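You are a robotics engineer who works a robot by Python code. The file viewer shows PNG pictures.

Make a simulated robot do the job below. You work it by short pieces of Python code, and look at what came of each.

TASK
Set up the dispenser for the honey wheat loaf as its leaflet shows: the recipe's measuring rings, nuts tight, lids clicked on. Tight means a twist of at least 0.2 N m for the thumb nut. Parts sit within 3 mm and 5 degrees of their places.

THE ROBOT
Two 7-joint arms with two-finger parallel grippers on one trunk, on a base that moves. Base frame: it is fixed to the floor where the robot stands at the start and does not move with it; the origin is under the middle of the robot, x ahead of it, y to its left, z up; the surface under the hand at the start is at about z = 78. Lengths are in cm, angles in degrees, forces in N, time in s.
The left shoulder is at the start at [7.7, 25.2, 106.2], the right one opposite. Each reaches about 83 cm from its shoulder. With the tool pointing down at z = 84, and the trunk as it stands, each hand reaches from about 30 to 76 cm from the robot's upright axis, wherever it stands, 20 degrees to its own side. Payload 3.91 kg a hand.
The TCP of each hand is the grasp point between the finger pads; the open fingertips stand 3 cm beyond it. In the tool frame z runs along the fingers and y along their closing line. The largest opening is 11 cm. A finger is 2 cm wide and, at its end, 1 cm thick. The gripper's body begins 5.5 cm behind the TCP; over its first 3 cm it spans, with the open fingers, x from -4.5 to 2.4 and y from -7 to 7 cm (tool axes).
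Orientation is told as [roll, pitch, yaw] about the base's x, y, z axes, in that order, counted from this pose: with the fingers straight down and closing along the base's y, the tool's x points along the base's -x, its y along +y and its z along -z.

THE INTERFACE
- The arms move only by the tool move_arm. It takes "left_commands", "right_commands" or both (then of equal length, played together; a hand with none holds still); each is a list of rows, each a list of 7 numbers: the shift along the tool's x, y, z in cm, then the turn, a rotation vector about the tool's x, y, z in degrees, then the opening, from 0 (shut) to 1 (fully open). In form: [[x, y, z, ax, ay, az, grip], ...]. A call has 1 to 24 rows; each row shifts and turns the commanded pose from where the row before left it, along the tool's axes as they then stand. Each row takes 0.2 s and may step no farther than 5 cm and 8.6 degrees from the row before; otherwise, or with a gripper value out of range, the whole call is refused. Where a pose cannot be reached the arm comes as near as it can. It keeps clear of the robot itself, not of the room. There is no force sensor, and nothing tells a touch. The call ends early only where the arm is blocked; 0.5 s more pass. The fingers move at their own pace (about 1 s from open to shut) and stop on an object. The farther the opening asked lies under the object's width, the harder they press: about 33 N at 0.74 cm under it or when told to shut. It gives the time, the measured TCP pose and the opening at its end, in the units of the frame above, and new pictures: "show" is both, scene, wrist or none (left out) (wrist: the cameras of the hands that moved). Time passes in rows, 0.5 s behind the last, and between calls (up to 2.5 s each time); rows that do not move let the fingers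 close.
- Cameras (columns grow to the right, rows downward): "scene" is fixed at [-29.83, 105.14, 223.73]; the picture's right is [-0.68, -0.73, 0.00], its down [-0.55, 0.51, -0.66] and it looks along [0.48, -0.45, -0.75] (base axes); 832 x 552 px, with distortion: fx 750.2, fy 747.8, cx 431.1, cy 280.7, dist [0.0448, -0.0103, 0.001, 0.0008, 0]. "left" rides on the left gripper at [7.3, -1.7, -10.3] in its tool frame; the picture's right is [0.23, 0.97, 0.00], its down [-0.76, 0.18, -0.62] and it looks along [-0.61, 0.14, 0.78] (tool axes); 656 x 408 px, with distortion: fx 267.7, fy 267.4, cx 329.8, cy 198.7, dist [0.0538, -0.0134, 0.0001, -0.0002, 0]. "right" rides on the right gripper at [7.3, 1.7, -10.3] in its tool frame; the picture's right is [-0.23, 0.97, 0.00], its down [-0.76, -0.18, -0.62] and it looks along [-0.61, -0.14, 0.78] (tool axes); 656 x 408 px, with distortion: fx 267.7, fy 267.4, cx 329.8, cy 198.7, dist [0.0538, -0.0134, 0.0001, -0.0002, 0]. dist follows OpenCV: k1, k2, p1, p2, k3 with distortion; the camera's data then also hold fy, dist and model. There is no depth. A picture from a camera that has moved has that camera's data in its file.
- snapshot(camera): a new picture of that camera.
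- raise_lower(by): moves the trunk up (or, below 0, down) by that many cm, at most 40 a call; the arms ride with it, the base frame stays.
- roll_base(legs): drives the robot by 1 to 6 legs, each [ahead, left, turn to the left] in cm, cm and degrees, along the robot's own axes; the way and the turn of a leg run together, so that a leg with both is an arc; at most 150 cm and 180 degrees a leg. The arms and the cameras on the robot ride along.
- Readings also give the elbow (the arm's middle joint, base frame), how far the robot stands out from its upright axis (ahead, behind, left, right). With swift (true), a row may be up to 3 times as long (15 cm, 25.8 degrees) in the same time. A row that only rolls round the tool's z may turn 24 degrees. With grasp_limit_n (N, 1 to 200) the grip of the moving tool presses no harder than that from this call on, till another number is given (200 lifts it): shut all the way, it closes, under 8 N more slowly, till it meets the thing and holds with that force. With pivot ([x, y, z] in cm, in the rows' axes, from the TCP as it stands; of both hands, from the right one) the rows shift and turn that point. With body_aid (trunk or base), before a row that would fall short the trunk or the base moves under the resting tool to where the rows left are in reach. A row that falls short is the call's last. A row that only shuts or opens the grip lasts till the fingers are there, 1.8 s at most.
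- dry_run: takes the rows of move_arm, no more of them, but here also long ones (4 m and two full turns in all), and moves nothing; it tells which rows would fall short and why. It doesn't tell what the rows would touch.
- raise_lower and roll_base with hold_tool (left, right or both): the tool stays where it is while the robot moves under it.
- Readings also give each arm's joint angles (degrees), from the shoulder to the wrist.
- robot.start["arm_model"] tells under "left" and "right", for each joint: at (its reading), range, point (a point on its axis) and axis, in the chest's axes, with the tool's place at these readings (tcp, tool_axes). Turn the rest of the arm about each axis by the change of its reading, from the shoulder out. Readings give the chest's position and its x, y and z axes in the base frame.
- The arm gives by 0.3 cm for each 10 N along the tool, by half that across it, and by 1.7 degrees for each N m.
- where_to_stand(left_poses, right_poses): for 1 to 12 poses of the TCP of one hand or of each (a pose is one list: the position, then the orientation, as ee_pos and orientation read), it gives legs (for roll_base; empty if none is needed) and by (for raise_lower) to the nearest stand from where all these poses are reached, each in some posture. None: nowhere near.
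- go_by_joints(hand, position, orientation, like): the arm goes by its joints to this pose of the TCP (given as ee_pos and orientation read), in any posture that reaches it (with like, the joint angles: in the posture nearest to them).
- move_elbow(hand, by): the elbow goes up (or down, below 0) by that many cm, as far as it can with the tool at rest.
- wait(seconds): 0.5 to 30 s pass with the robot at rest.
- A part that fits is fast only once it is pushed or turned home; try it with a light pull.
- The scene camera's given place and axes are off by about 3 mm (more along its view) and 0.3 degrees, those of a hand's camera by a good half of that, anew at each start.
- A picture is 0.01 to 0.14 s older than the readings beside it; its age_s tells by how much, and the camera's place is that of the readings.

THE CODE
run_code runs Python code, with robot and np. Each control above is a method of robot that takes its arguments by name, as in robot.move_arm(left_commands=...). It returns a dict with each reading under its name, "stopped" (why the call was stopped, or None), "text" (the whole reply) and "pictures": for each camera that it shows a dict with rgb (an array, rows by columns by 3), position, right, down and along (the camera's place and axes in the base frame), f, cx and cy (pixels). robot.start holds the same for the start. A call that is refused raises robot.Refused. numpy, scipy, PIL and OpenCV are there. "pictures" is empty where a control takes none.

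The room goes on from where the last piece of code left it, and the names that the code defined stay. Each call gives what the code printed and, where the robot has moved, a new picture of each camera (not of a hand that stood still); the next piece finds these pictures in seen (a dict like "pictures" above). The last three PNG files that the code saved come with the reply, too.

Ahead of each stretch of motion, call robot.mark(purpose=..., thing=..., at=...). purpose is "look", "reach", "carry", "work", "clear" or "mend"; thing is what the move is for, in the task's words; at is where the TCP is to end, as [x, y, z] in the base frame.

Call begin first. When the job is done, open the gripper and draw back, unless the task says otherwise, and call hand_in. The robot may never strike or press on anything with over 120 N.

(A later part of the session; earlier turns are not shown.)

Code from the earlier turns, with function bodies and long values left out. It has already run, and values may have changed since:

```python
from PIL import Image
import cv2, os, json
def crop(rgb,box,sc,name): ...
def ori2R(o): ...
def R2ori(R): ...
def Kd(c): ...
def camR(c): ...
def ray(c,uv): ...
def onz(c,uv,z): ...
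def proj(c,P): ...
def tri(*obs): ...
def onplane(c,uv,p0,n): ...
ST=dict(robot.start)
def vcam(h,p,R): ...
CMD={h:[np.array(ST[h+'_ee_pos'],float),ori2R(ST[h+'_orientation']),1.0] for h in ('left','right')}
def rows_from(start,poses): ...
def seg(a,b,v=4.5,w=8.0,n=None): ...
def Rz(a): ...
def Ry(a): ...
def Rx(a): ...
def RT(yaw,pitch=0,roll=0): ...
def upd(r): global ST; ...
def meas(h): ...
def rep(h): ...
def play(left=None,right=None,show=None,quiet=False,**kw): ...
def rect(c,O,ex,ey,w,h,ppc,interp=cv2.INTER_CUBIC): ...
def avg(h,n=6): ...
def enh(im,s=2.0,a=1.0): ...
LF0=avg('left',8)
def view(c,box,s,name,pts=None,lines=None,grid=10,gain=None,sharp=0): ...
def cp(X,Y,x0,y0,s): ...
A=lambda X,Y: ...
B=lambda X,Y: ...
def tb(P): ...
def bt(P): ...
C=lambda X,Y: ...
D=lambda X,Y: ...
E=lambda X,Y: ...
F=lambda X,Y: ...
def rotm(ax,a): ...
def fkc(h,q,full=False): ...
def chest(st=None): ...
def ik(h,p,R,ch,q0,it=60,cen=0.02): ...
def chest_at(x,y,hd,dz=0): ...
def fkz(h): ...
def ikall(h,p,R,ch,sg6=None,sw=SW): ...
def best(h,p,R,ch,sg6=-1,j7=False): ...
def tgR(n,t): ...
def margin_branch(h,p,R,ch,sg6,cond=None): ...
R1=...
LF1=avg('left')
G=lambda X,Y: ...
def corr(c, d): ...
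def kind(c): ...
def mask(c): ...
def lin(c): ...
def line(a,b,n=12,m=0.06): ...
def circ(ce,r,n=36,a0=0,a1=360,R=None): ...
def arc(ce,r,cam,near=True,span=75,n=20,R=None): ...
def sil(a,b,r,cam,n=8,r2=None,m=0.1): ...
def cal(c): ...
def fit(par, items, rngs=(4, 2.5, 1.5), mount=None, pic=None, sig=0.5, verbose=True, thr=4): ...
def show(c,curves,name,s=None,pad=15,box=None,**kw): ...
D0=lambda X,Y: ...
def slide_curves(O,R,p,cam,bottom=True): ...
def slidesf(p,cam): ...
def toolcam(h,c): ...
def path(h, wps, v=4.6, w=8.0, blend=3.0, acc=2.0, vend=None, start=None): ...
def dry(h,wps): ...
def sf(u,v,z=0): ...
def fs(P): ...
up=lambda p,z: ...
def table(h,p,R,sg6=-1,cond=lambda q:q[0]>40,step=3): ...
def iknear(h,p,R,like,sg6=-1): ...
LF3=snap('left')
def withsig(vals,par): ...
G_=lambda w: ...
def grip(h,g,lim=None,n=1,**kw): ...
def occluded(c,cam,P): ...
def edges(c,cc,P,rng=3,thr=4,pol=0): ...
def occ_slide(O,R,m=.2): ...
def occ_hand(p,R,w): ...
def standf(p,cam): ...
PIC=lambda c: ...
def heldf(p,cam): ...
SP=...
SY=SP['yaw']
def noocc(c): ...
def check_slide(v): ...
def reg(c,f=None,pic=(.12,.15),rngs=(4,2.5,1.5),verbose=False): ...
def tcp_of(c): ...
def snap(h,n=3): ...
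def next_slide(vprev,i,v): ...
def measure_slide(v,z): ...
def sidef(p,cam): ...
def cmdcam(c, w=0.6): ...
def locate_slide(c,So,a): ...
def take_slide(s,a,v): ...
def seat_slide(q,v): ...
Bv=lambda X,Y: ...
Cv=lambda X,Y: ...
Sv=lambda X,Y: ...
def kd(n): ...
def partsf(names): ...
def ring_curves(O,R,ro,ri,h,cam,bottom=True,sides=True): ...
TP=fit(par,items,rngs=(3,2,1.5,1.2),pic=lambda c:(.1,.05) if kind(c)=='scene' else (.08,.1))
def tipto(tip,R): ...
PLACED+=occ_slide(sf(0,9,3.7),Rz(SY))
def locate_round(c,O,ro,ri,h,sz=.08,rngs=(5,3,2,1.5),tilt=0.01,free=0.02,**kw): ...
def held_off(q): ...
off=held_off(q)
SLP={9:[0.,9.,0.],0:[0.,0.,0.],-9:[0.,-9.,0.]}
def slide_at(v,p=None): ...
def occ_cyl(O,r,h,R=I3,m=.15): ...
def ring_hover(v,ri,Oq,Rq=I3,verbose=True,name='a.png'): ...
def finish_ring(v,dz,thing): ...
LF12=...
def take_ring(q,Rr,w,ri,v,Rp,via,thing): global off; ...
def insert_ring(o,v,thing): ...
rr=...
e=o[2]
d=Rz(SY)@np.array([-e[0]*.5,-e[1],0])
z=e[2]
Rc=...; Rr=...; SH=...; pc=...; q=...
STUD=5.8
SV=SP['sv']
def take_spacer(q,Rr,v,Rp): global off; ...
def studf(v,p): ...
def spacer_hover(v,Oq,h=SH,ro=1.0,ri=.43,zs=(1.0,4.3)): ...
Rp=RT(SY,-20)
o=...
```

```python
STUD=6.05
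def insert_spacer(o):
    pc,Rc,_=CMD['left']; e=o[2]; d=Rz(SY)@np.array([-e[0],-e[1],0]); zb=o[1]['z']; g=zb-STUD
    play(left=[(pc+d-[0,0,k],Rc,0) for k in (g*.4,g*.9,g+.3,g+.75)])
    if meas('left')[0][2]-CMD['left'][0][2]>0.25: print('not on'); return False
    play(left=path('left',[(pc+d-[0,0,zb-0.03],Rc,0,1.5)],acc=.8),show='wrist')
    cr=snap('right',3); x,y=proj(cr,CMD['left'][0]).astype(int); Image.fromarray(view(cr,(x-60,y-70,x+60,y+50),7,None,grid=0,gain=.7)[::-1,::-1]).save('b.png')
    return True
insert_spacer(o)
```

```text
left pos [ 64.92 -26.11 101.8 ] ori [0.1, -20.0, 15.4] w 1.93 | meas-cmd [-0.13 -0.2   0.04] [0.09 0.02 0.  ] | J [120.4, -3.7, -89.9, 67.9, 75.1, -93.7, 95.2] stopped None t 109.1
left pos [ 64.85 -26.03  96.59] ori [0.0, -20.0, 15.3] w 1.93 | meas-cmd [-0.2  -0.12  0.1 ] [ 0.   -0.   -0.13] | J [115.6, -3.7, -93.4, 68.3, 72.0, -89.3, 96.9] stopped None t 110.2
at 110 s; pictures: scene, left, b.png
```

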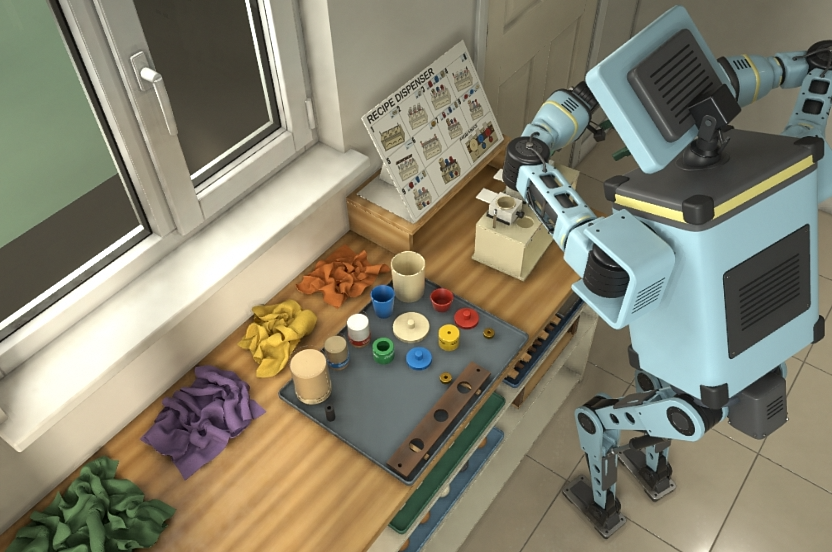

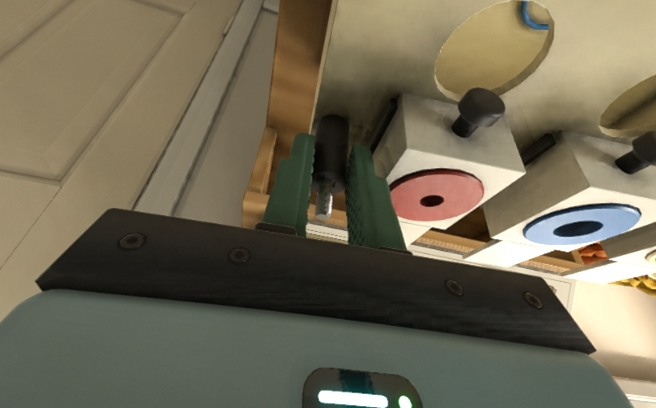

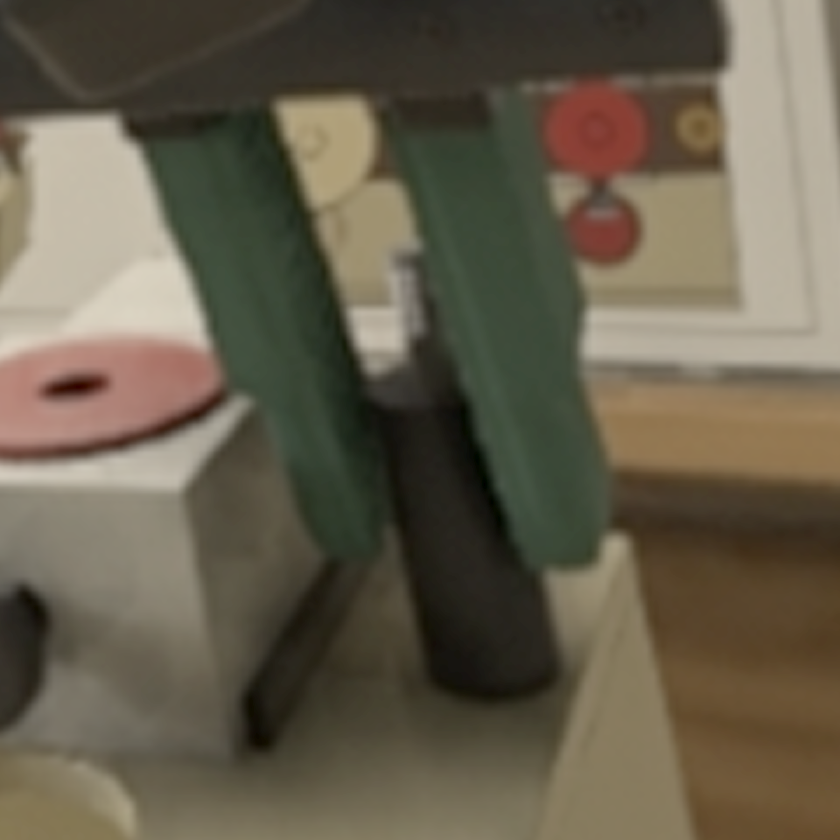

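```python
PLACED+=occ_cyl(sf(0,-SV,4),1.0,4)
robot.mark(purpose='clear',thing='spacer',at=(CMD['left'][0]+[0,0,8]).tolist())
grip('left',G_(2.7),quiet=True)
sb=np.array([TP['spBx'],TP['spBy'],82.5])+[-.05,-.12,0]; Rr=RT(11,-20); pg=tipto(sb-[0,0,2.0],Rr); ph=pg+[0,0,3.8]
pc,Rc,_=CMD['left']
wp=[(up(pc,104.5),Rc),(sf(-3,14,13),RT(13,-20),G_(3.4)),(ph+bt([-3,-5,6]),Rr),(ph+bt([-.5,0,2.0]),Rr),(ph,Rr,None,2.5)]
robot.mark(purpose='reach',thing='second spacer',at=pg.tolist())
play(left=path('left',wp,blend=2.0),show='wrist')
c=snap('left'); cmdcam(c,1.0); LF15=c
q,H,f=locate_round(c,sb,1.0,.43,SH,free=.05); print(q-sb)
if np.linalg.norm(q-sb)<.4 and take_spacer(q,Rr,SV,Rp): o=spacer_hover(SV,CMD['left'][0]+Rp@off)
```

```text
left pos [48.31 61.85 87.16] ori [0.0, -19.9, 11.1] w 3.44 | meas-cmd [-0.01 -0.12  0.04] [-0.02  0.1   0.1 ] | J [119.5, 108.8, -110.7, 75.2, 98.6, -54.3, -16.1] stopped None t 116.1
x=49.34(0.06) y=62.21(0.02) z=82.55(0.07) ro=0.99(0.01) ri=0.42(0.01) pit=0.00(0.01) rol=0.00(0.01)
  edges [(93, 0.1)]
[0.01 0.04 0.05]
left pos [48.62 62.04 83.37] ori [0.0, -20.0, 11.1] w 3.15 | meas-cmd [-0.01 -0.03  0.05] [-0.   0.   0.1] | J [119.7, 105.4, -119.1, 71.5, 104.0, -47.1, -18.8] stopped None t 117.3
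left pos [48.5  62.05 83.42] ori [0.0, -20.0, 11.1] w 1.92 | meas-cmd [-0.13 -0.02  0.1 ] [-0.   0.   0.1] | J [119.7, 105.5, -119.1, 71.4, 104.1, -47.2, -19.0] stopped None t 118.7
x=49.39(0.08) y=62.08(0.03) z=82.49(0.06) ro=0.99(0.01) ri=0.42(0.01) pit=0.30(0.44) rol=0.08(0.38)
  edges [(65, 0.08)]
off [-0.42 -0.14  1.04]
left pos [ 57.03   2.45 103.27] ori [0.1, -20.0, 15.2] w 1.91 | meas-cmd [-0.07 -0.07  0.06] [ 0.09  0.02 -0.2 ] | J [118.5, 48.2, -83.4, 126.6, 77.7, -100.1, 100.3] stopped None t 123.0
u=0.00(0.03) v=14.76(0.01) sr=0.38(0.01)
  edges [(24, 0.11), (9, 0.13)]
u=-0.00(0.05) v=14.71(0.02) z=6.76(0.04) ro=0.99(0.01) ri=0.42(0.01) pit=0.15(0.46) rol=0.01(0.39)
  edges [(61, 0.1), (10, 0.32)]
bottom - stud top [-0.01 -0.05  0.71] tilt 0.14810708029131392 0.013939013112369607
at 123 s; pictures: scene, left, a.png, b.png
```

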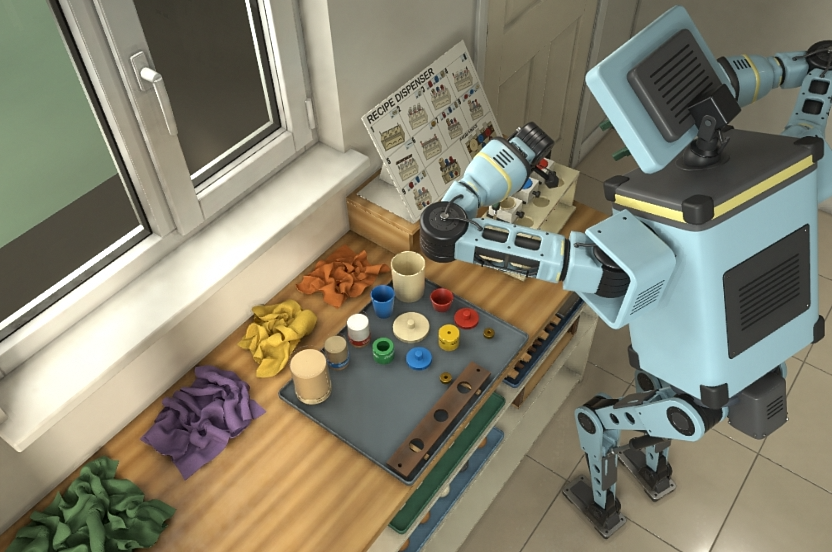

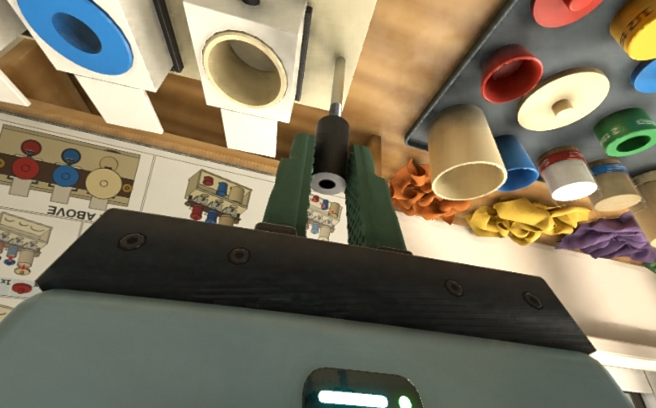

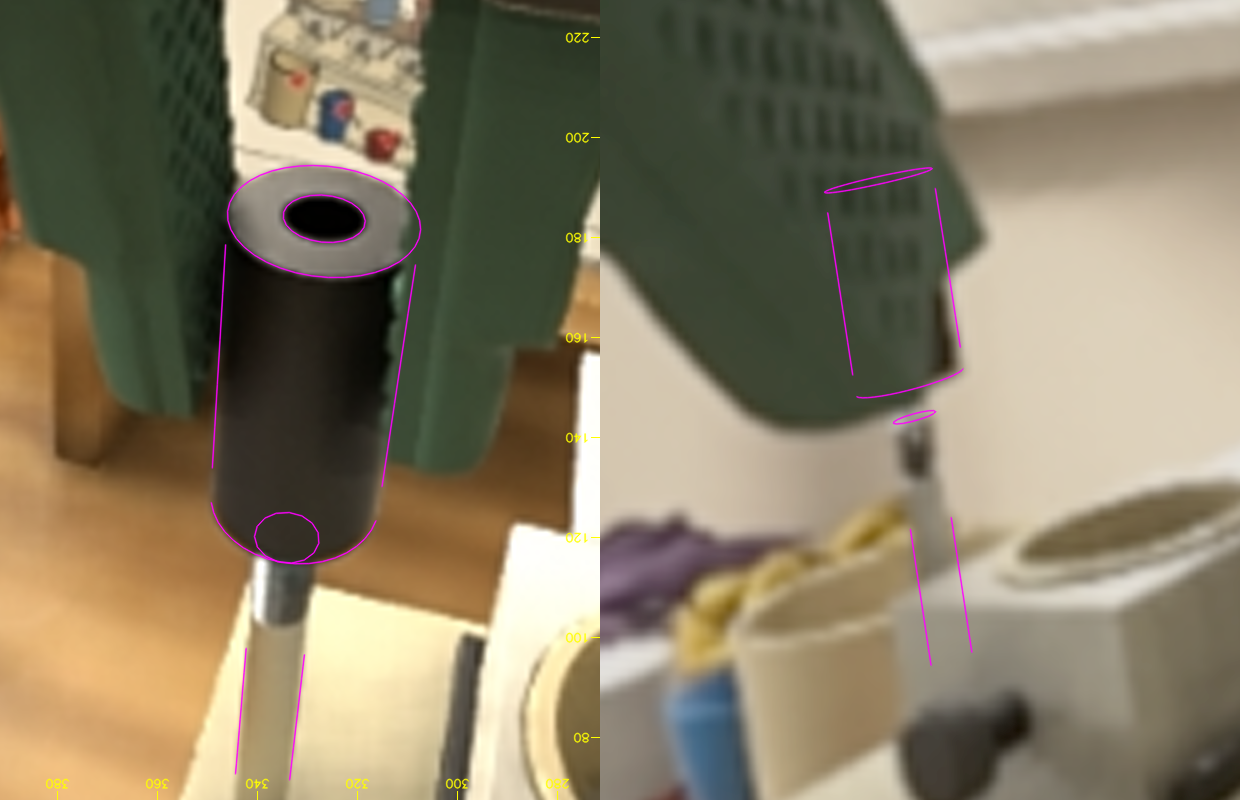

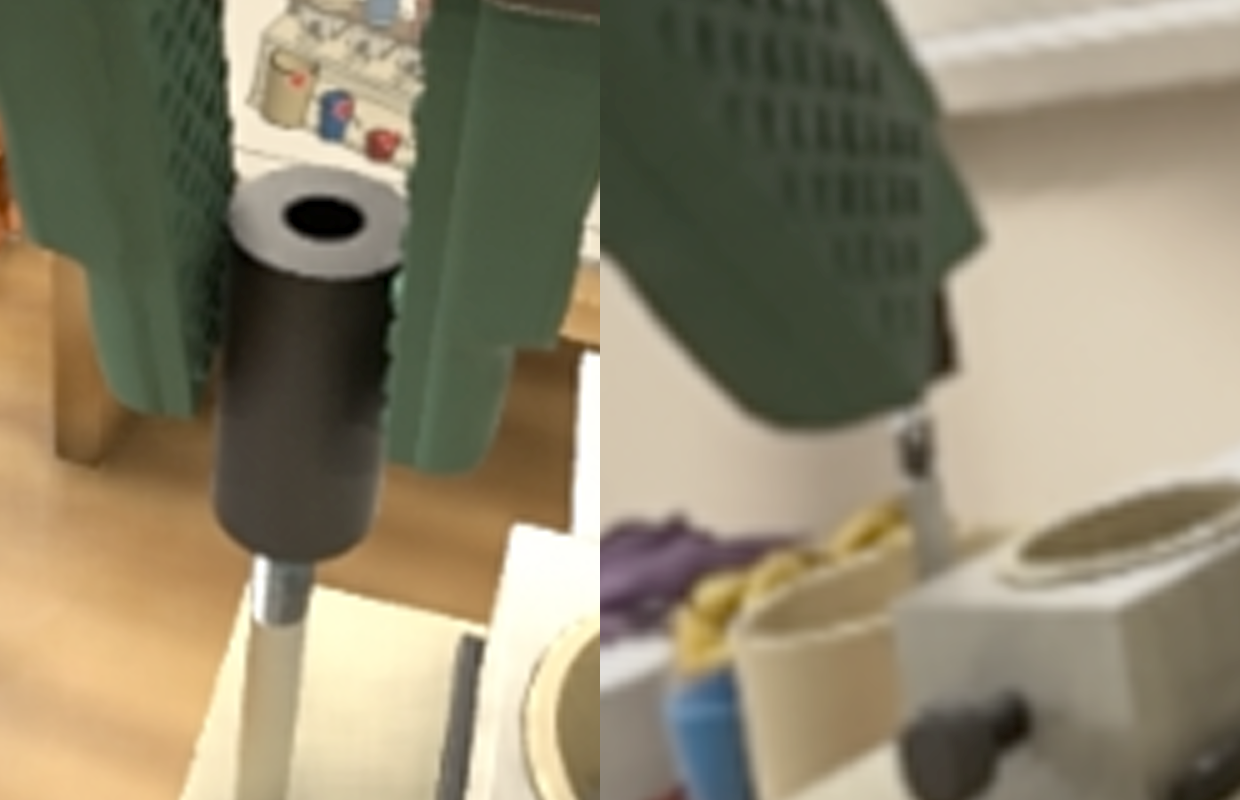

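```python
LF16=o[3]; insert_spacer(o)
SC6=snap('scene',8)
def plate_curves(O,R,p,cam,far=True):
    cl=(np.array(cam)-O)@R; w,l,t=p['w'],p['l'],p['t']; L=[]
    for s in (1,-1):
        L.append(line((s*w,-l,0),(s*w,l,0),40,.02)); L.append(line((-w,s*l,0),(w,s*l,0),10)); L.append(circ((0,s*p['hv'],0),p['hr'],14))
    for k in (1,0,-1): L.append(arc(np.array((0,9.*k,0)),p['R'],cl,True,85,18))
    return [k@R.T+O for k in L]
platef=lambda p,cam:plate_curves(np.array([p['x'],p['y'],p['z']]),Rz(p['a'])@Ry(p['pit'])@Rx(p['rol']),p,cam)
P=bt([40.3,37.6,80.25])
PL=fit(dict(x=(P[0],.5),y=(P[1],.5),z=(80.25,.5),a=(11,2),pit=(0,.01),rol=(0,.01),w=(2.6,.3),l=(15.9,.3),t=(.6,.1),hv=(14.75,.2),hr=(.45,.1),R=(1.6,.2)),[(c,platef) for c in (LF0,LF1,LF3,LF12,SC6)],rngs=(4,3,2,1.5),pic=lambda c:(.1,.05) if kind(c)=='scene' else (.08,.1))
show(LF1,platef(PL,cal(LF1)['position']),'a.png'); view(R1,(540,0,656,70),10,'c.png',gain=.7);
```

```text
left pos [ 57.04   2.45 101.83] ori [0.1, -20.0, 15.3] w 1.91 | meas-cmd [-0.06 -0.12  0.08] [ 0.09  0.02 -0.1 ] | J [116.8, 48.6, -84.2, 127.1, 75.6, -99.1, 100.6] stopped None t 124.2
left pos [57.01  2.66 96.49] ori [0.1, -20.0, 15.3] w 1.91 | meas-cmd [-0.09  0.09  0.01] [ 0.09  0.02 -0.1 ] | J [110.7, 48.8, -87.6, 127.5, 67.7, -95.4, 101.7] stopped None t 125.4
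x=32.47(0.05) y=44.68(0.05) z=80.05(0.07) a=11.21(0.05) pit=0.00(0.01) rol=0.00(0.01) w=2.70(0.01) l=16.01(0.02) t=0.60(0.10) hv=14.81(0.02) hr=0.41(0.01) R=1.62(0.01)
  edges [(182, 0.1), (182, 0.1), (55, 0.11), (124, 0.09), (182, 0.1)]
at 125 s; pictures: scene, left, b.png, a.png, c.png
```

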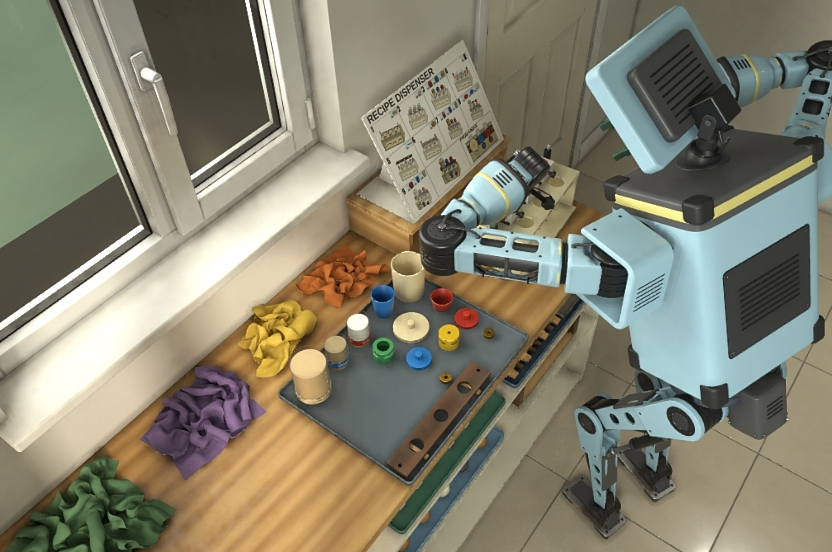

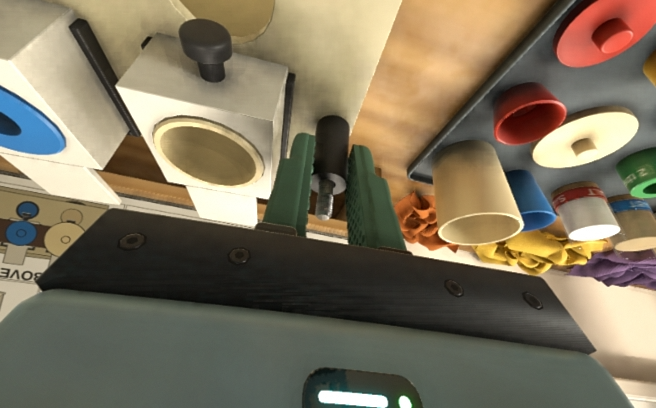

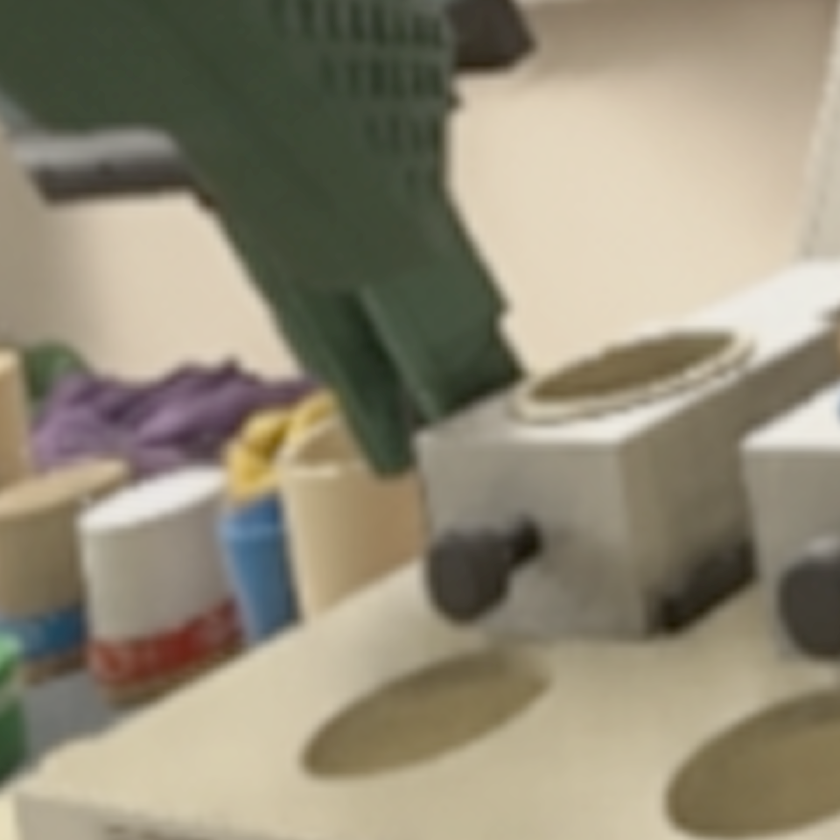

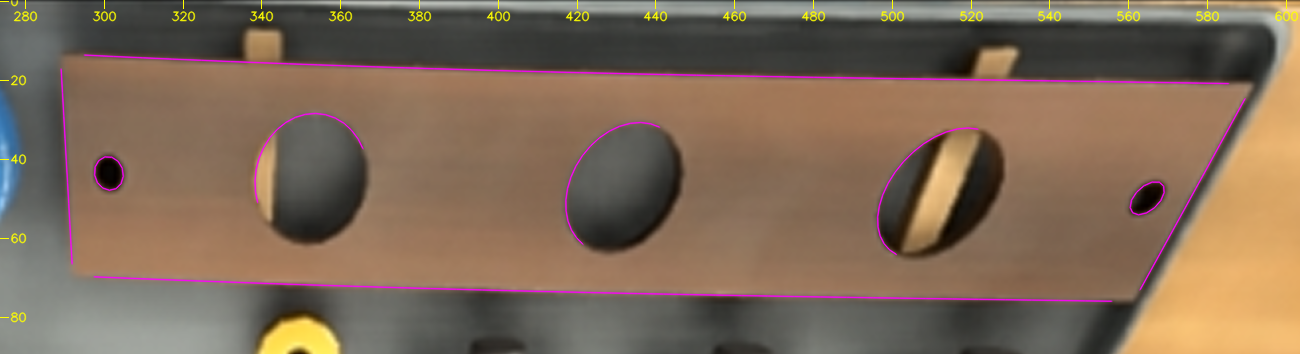

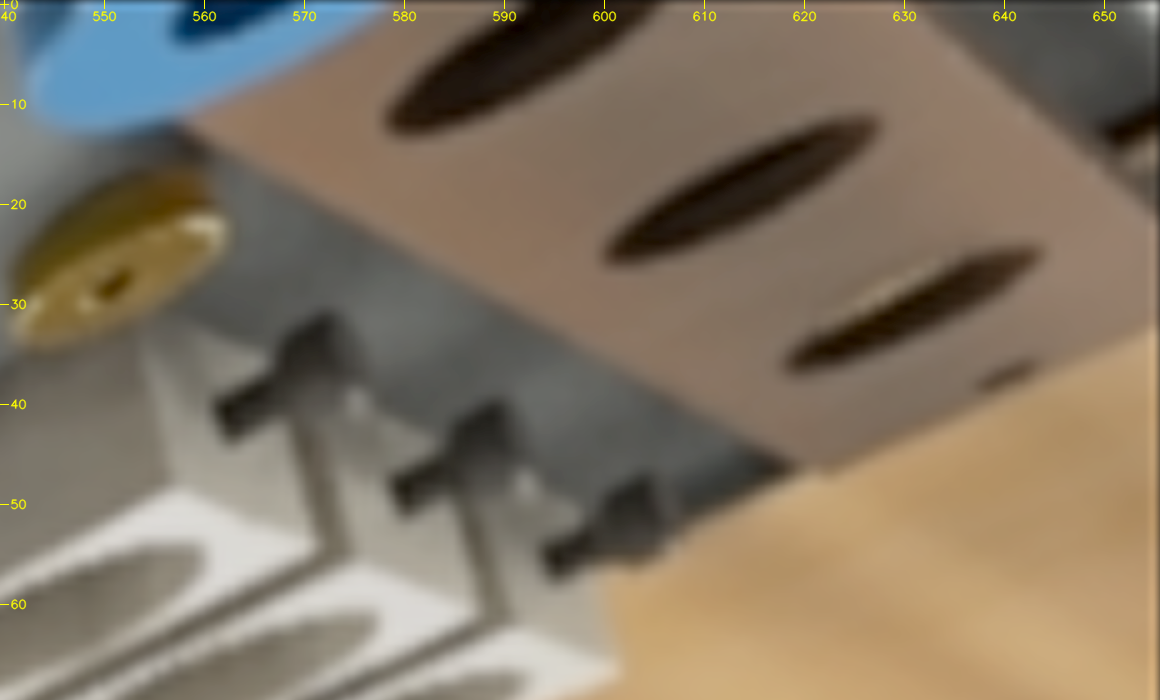

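```python
PO=np.array([PL['x'],PL['y'],PL['z']]); PR=Rz(PL['a'])
ims=[]
for c in (LF12,LF1,SC6):
    im=rect(cal(c),PO+PR@np.array([-7,-18,-0.6]),PR[:,1],PR[:,0],30,8,45).copy()
    for k in range(-7,2): cv2.line(im,(0,(k+7)*45),(30,(k+7)*45),(255,255,0),1); cv2.line(im,(800,(k+7)*45),(830,(k+7)*45),(255,255,0),1); cv2.putText(im,str(k),(32,(k+7)*45+4),0,.45,(255,255,0))
    ims.append(im)
Image.fromarray(np.vstack(ims)).save('a.png')
Rr=RT(PL['a']-90); pg=tipto(PO-[0,0,.9],Rr); ph=pg+[0,0,3.5]; Rp=RT(SY-90); pc,Rc,_=CMD['left']
print(dry('left',[(up(pc,104.5),Rc),(bt([50,16,101]),RT(-25)),(ph+[0,0,3],Rr),(pg,Rr),(up(pg,95),Rr),(bt([52,22,104]),Rr),(sf(-2,10,14),Rp),(sf(0,0,11),Rp),(sf(0,0,6.8),Rp)]))
```

```text
every row is in reach
at 125 s; pictures: scene, a.png
```

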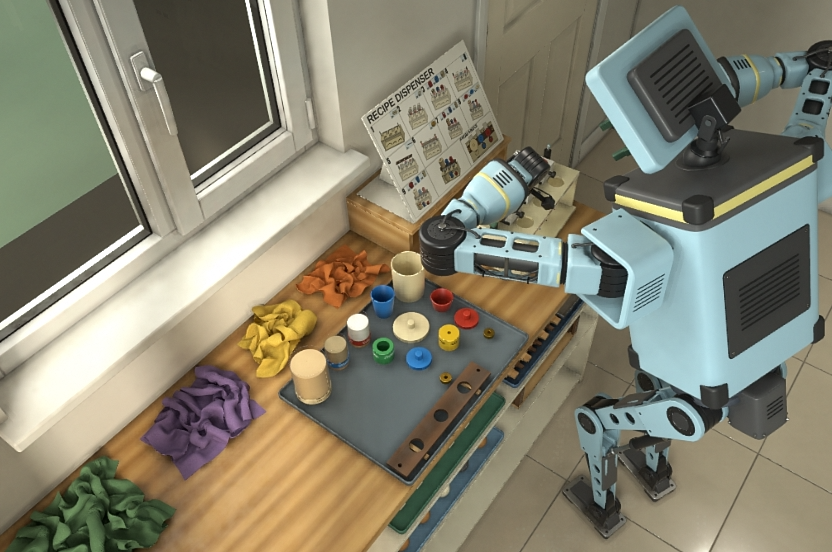

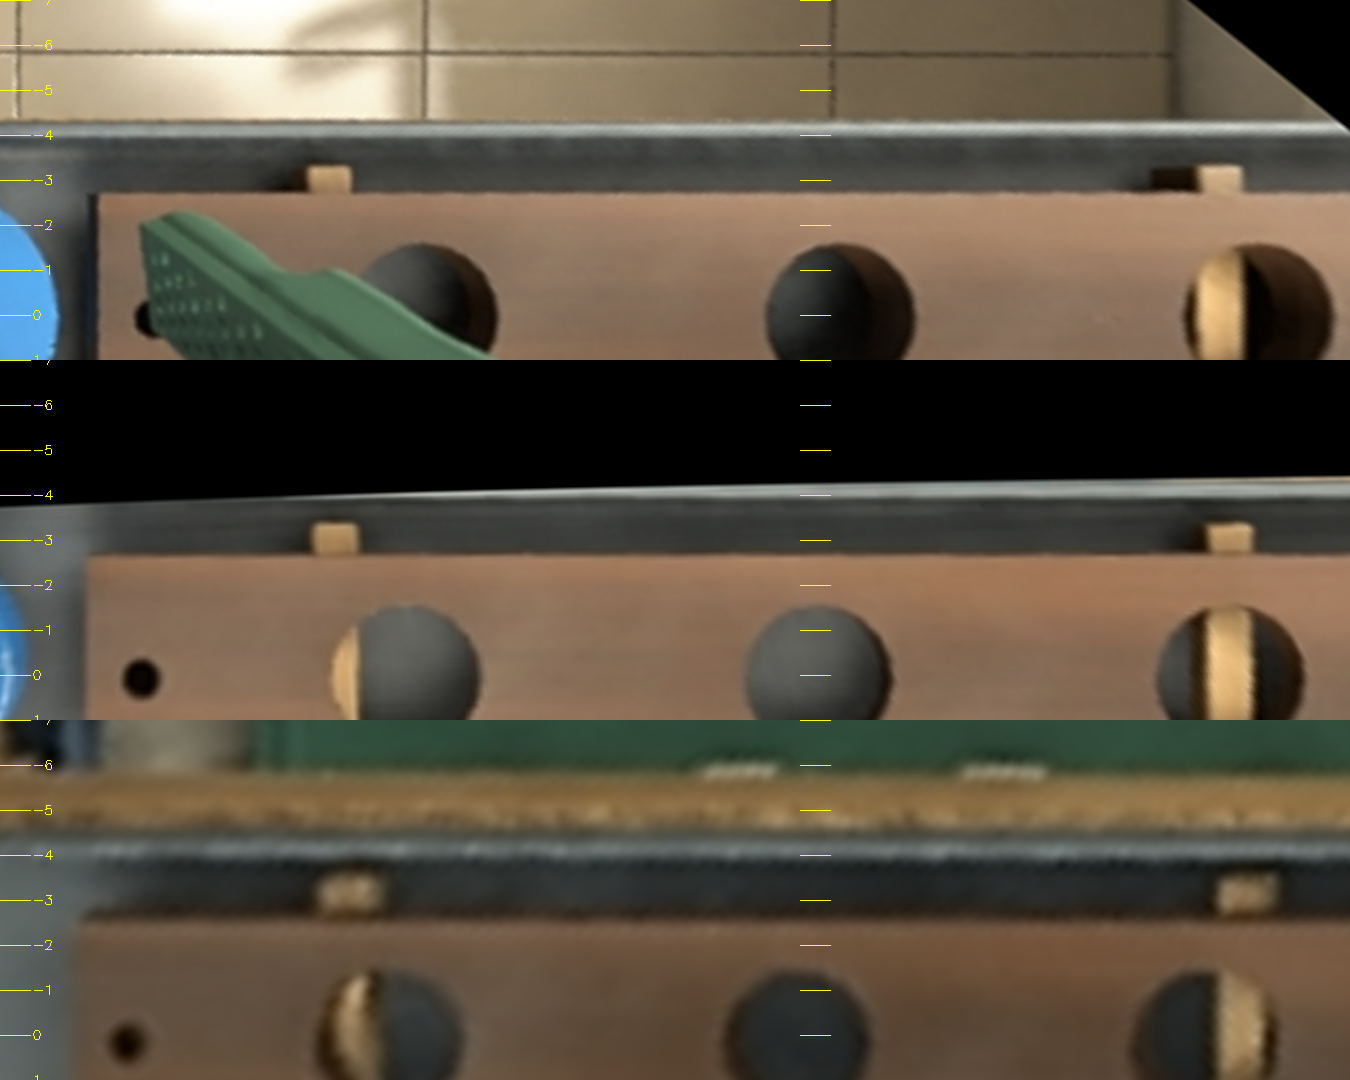

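```python
PLACED+=occ_cyl(sf(0,SV,4),1.0,4)
robot.mark(purpose='clear',thing='spacer',at=(pc+[0,0,8]).tolist())
grip('left',G_(2.7),quiet=True)
pg=tipto(PO-[0,0,.82],Rr); ph=pg+[0,0,2.6]
robot.mark(purpose='reach',thing='top plate',at=pg.tolist())
play(left=path('left',[(up(pc,104),Rc),(bt([50,14,101]),RT(-20,-8),G_(6.1)),(ph+bt([.5,-2,5]),Rr),(ph+[0,0,1.5],Rr),(ph,Rr,None,2.0)],blend=2.0),show='wrist')
c=snap('left'); cmdcam(c,1.0); LF17=c
def platep(p): d=dict(PL); d.update(p); return d
pf=lambda p,cam:platef(platep(p),cam)
H=fit(dict(x=(PL['x'],.3),y=(PL['y'],.3),z=(80.05,.1),a=(PL['a'],1)),[(c,pf)],rngs=(5,3,1.5))
print((np.array([H['x'],H['y'],H['z']])-PO)@PR)
show(c,pf(H,cal(c)['position']),'a.png',box=(150,0,520,260));
```

```text
left pos [32.46 44.71 84.94] ori [-0.2, 0.0, -78.8] w 6.13 | meas-cmd [-0.01  0.03  0.11] [-0.04  0.2  -0.01] | J [109.2, 130.3, -110.0, 121.1, 80.2, -67.4, -77.6] stopped None t 129.9
x=32.50(0.01) y=44.81(0.02) z=79.90(0.04) a=11.17(0.12)
  edges [(64, 0.08)]
[ 0.06  0.12 -0.15]
at 130 s; pictures: scene, left, a.png
```

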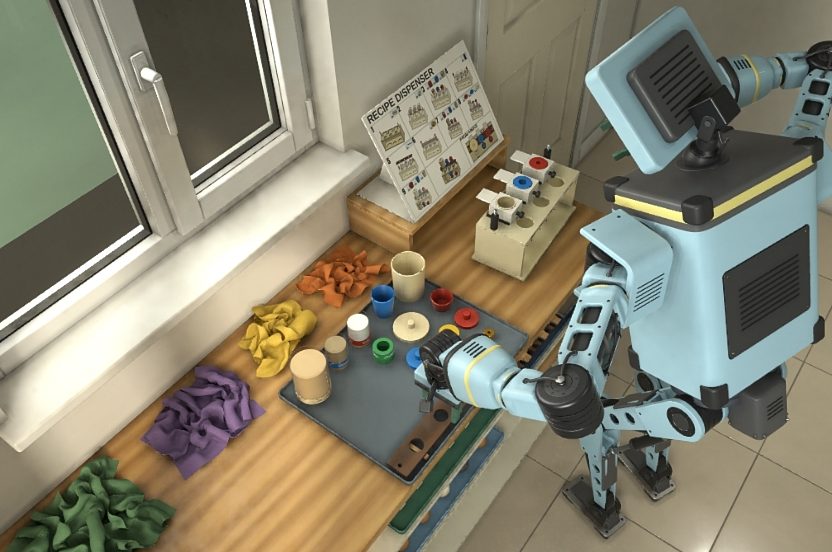

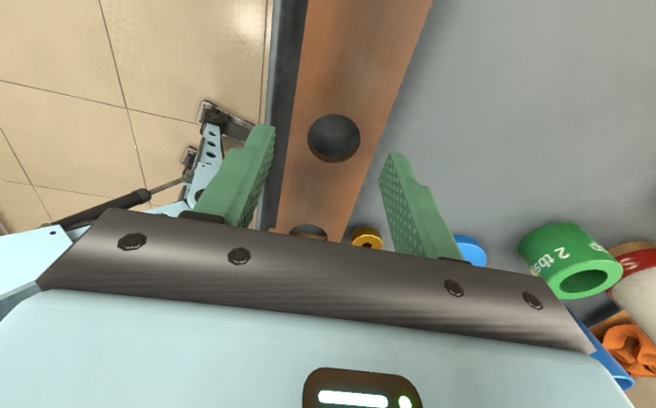

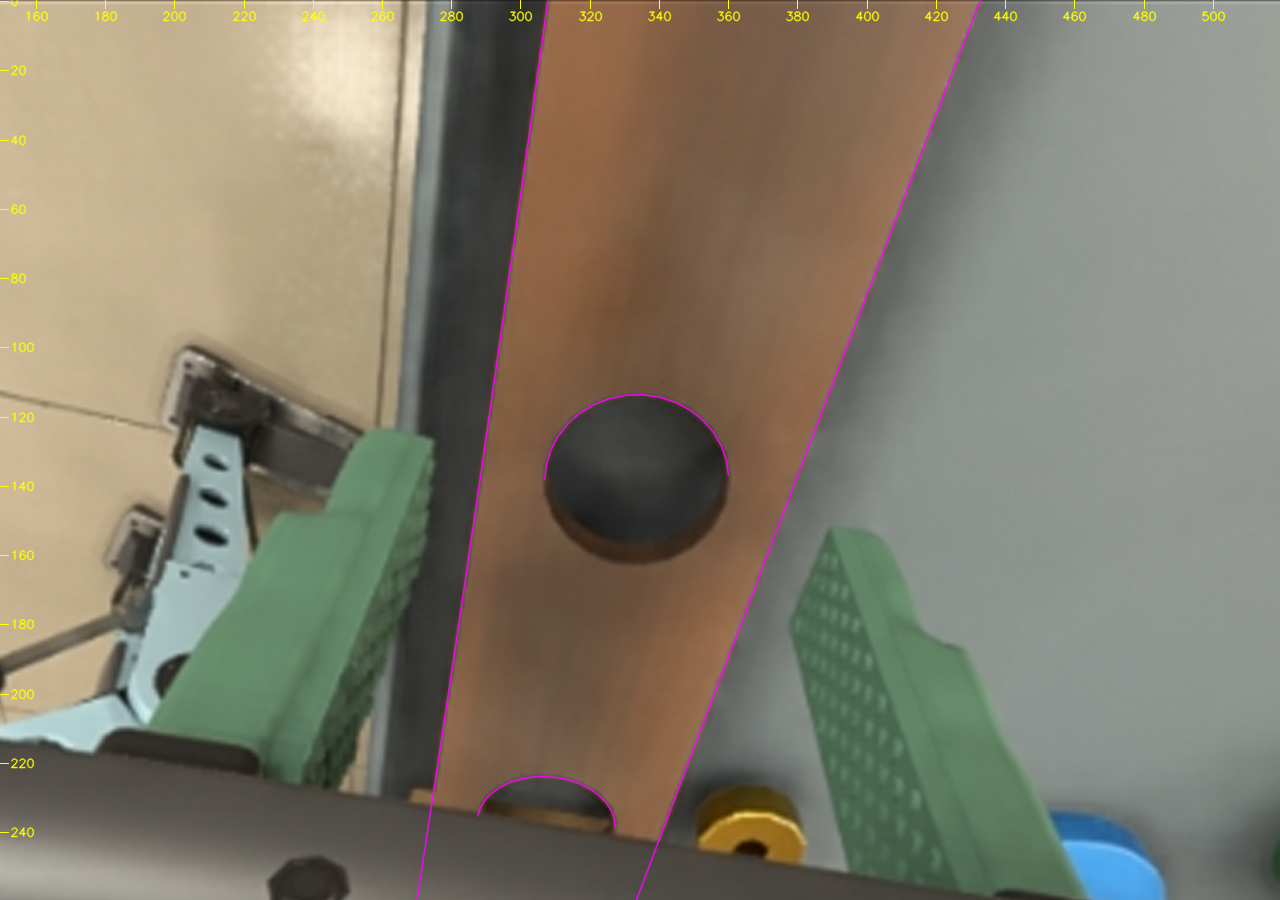

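```python
YC=-0.15
PO=np.array([H['x'],H['y'],79.95]); Rr=RT(H['a']-90)
pg=PO-Rr@np.array([0,YC,3-.8])
play(left=path('left',[(pg+[0,0,1.3],Rr,G_(6.05),1.0),(pg,Rr,G_(6.05),.8)],blend=.3,acc=.6))
if abs(meas('left')[0][2]-pg[2])<0.3:
    grip('left',0,lim=200)
    if 5.0<ST['left_width']<5.5:
        Rp=RT(SY-90); off=np.array([0,YC,2.2]); hv=sf(0,0,STUD+0.8+.65)-Rp@off
        robot.mark(purpose='carry',thing='top plate onto the two studs',at=(hv-[0,0,2.85]).tolist())
        play(left=path('left',[(up(pg,88),Rr,0,2.5),(bt([45,32,99]),Rr),(sf(-4,32,14),Rp),(sf(-1,12,14.5),Rp),(hv+[0,0,3.5],Rp),(hv,Rp,0,1.5)],blend=2.5,v=4.0,acc=1.5),show='wrist')
        cl=snap('left',5); cr=snap('right',6); cs=snap('scene',8)
        view(cr,(210,40,460,150),5.4,'b.png',gain=.75); view(cs,(465,130,585,270),7,'c.png')
```

```text
left pos [32.64 44.81 82.56] ori [-0.3, 0.2, -78.8] w 6.12 | meas-cmd [-0.01 -0.03  0.41] [0.14 0.33 0.03] | J [110.9, 127.8, -115.4, 118.4, 77.8, -64.3, -76.8] stopped None t 131.1
at 131 s; pictures: scene, left
```

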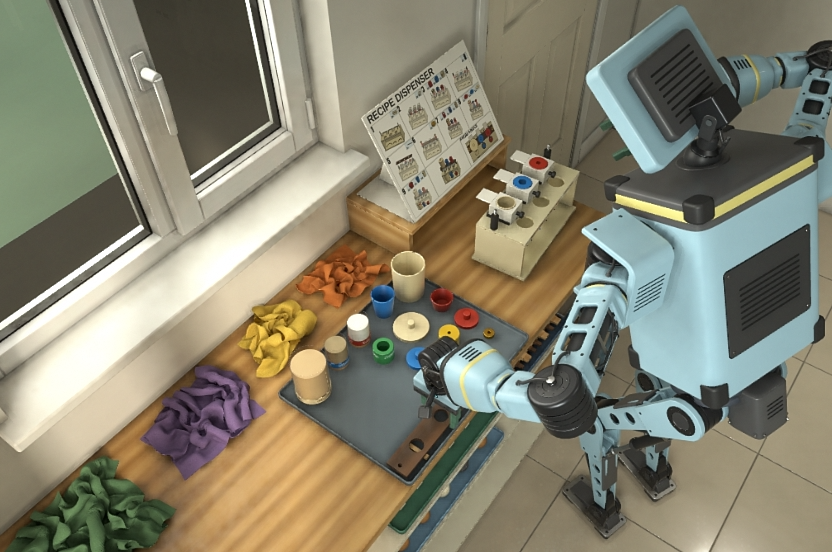

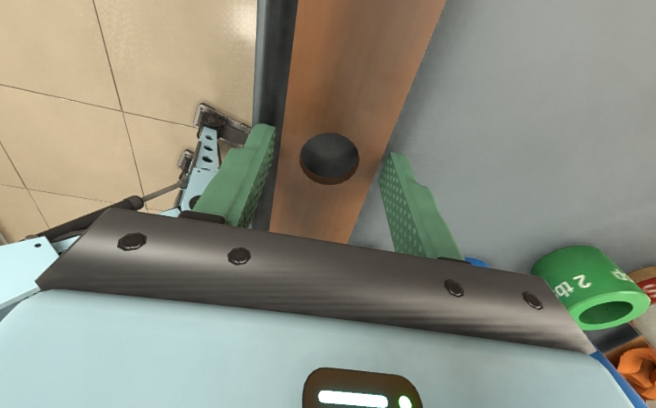

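```python
play(left=[(pg+[0,0,.45],Rr,G_(5.68)),(pg+[0,0,.4],Rr,G_(5.68)),(pg+[0,0,.0],Rr,G_(5.68))])
if abs(meas('left')[0][2]-pg[2])<0.28:
    grip('left',0,lim=200)
    c=snap('left'); cmdcam(c,1.0); LF18=c
    H=fit(dict(x=(PO[0],.3),y=(PO[1],.3),z=(79.95,.2),a=(PL['a'],1),pit=(0,1),rol=(0,1)),[(c,pf)],rngs=(5,3,1.5)); off=held_off(np.array([H['x'],H['y'],H['z']])); print(off)
    show(c,pf(H,cal(c)['position']),'a.png',box=(150,0,520,260))
```

```text
left pos [32.62 44.84 82.27] ori [-0.1, 0.3, -78.9] w 5.69 | meas-cmd [-0.03  0.    0.12] [ 0.28  0.16 -0.07] | J [110.7, 127.8, -116.0, 118.7, 77.0, -63.4, -76.2] stopped None t 132.0
left pos [32.62 44.87 82.29] ori [-0.1, 0.3, -78.9] w 5.34 | meas-cmd [-0.03  0.03  0.14] [ 0.28  0.16 -0.07] | J [110.6, 127.7, -115.9, 118.5, 77.2, -63.3, -76.4] stopped None t 133.0
x=32.50(0.01) y=44.98(0.02) z=79.89(0.05) a=11.13(0.16) pit=-0.11(0.79) rol=0.16(0.54)
  edges [(42, 0.07)]
[ 0.16 -0.12  2.26]
at 133 s; pictures: scene, left, a.png
```

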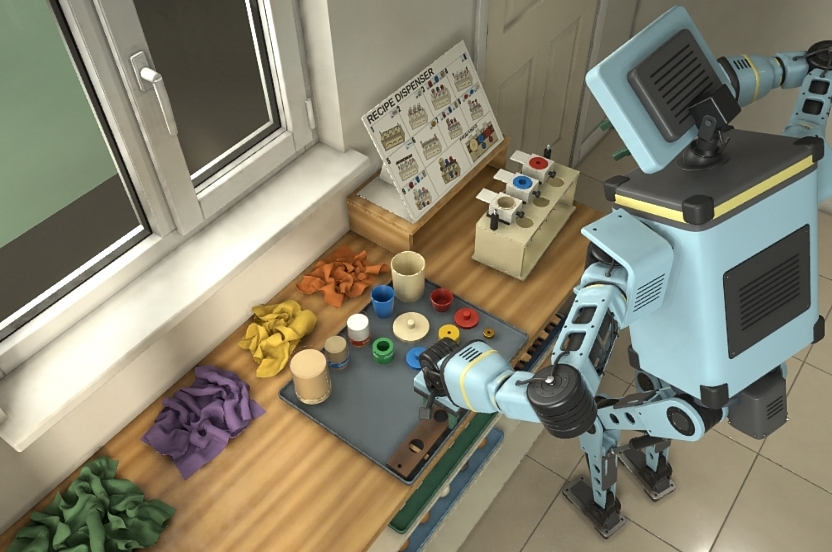

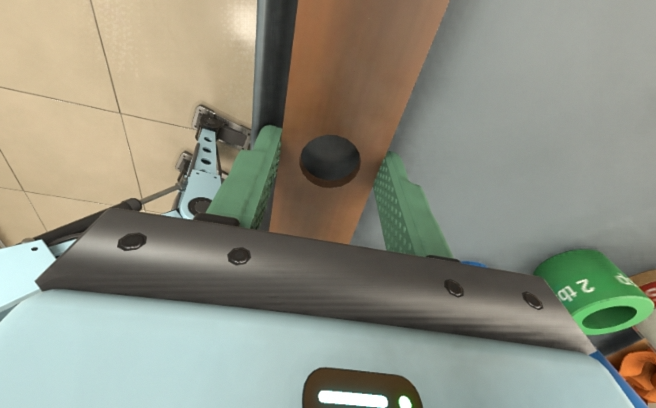

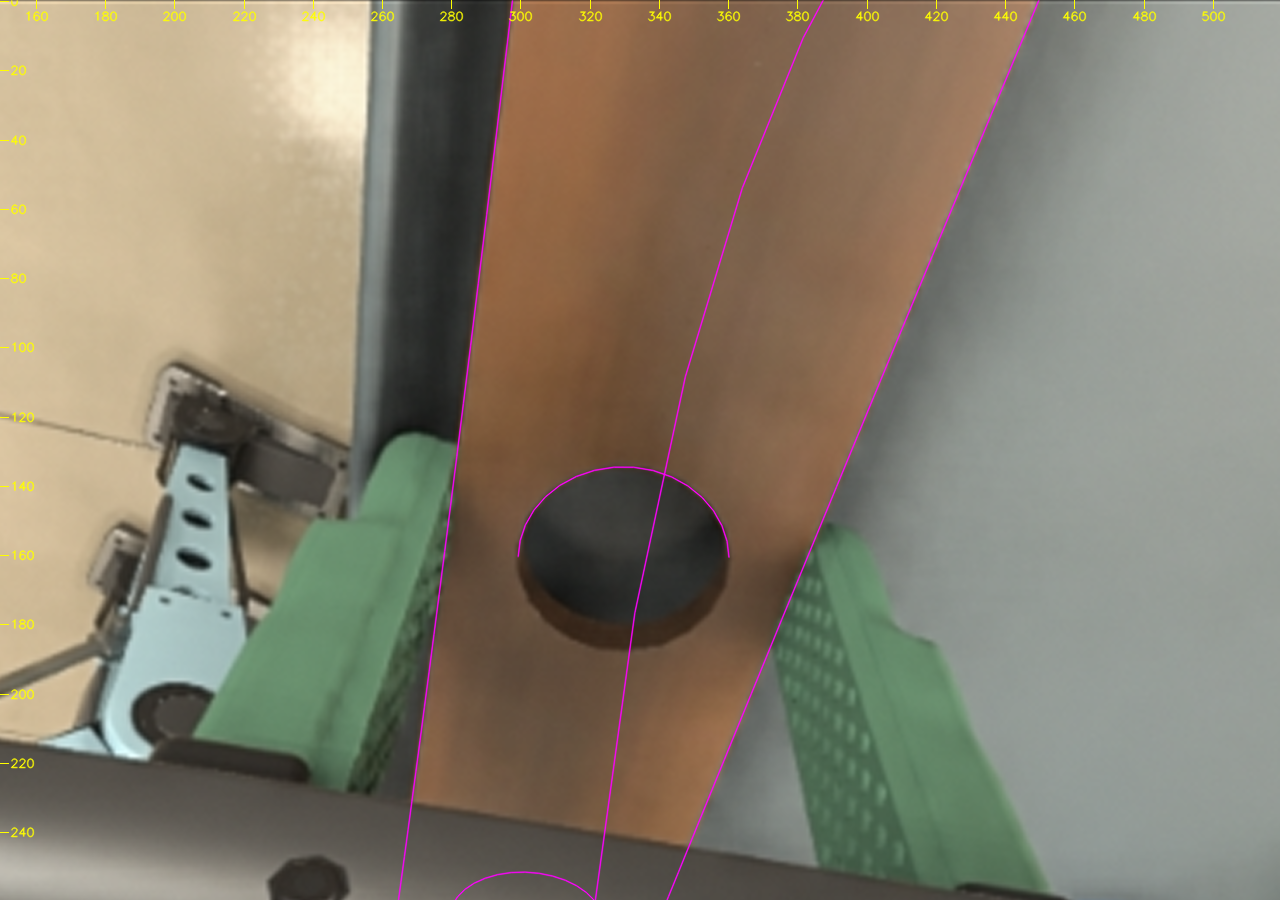

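```python
_edges1=edges
def edges(c,cc,P,rng=3,thr=4,pol=0):
    e,n,ok=_edges1(c,cc,P,rng,thr,pol); Q=(P-cc['position'])@camR(cc).T; return e,n,ok&((Q[:,0]**2+Q[:,1]**2)<2.6*Q[:,2]**2)
_show0=show
def show(c,curves,name,**kw):
    cc=cal(c); out=[]
    for k in curves:
        k=k[0] if isinstance(k,tuple) else k; Q=(k-cc['position'])@camR(cc).T; m=((Q[:,0]**2+Q[:,1]**2)<2.8*Q[:,2]**2)&(Q[:,2]>1)
        if m.sum()>1: out.append(k[m])
    return _show0(c,out,name,**kw)
PT=0.6; Rp=RT(SY-90); hv=sf(0,0,STUD+0.8+PT)-Rp@off
robot.mark(purpose='carry',thing='top plate onto the two studs',at=(hv-[0,0,2.85]).tolist())
play(left=path('left',[(up(pg,88),Rr,0,2.5),(bt([45,32,99]),Rr),(sf(-4,33,14),Rp),(sf(-1,12,14.5),Rp),(hv+[0,0,3.5],Rp),(hv,Rp,0,1.5)],blend=2.5,v=4.0,acc=1.5),show='wrist')
cl=snap('left',5); cr=snap('right',6); cs=snap('scene',8)
Image.fromarray(view(cr,(210,40,460,150),5.4,None,gain=.75,grid=0)[::-1,::-1]).save('b.png'); view(cs,(465,130,585,270),7,'c.png');
```

```text
left pos [ 61.78 -11.88 101.25] ori [0.0, 0.2, -74.8] w 5.34 | meas-cmd [-0.13 -0.08 -0.09] [ 0.19  0.05 -0.23] | J [116.7, 22.5, -84.8, 90.5, 91.7, -96.0, 2.4] stopped None t 138.2
at 138 s; pictures: scene, left, b.png, c.png
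```

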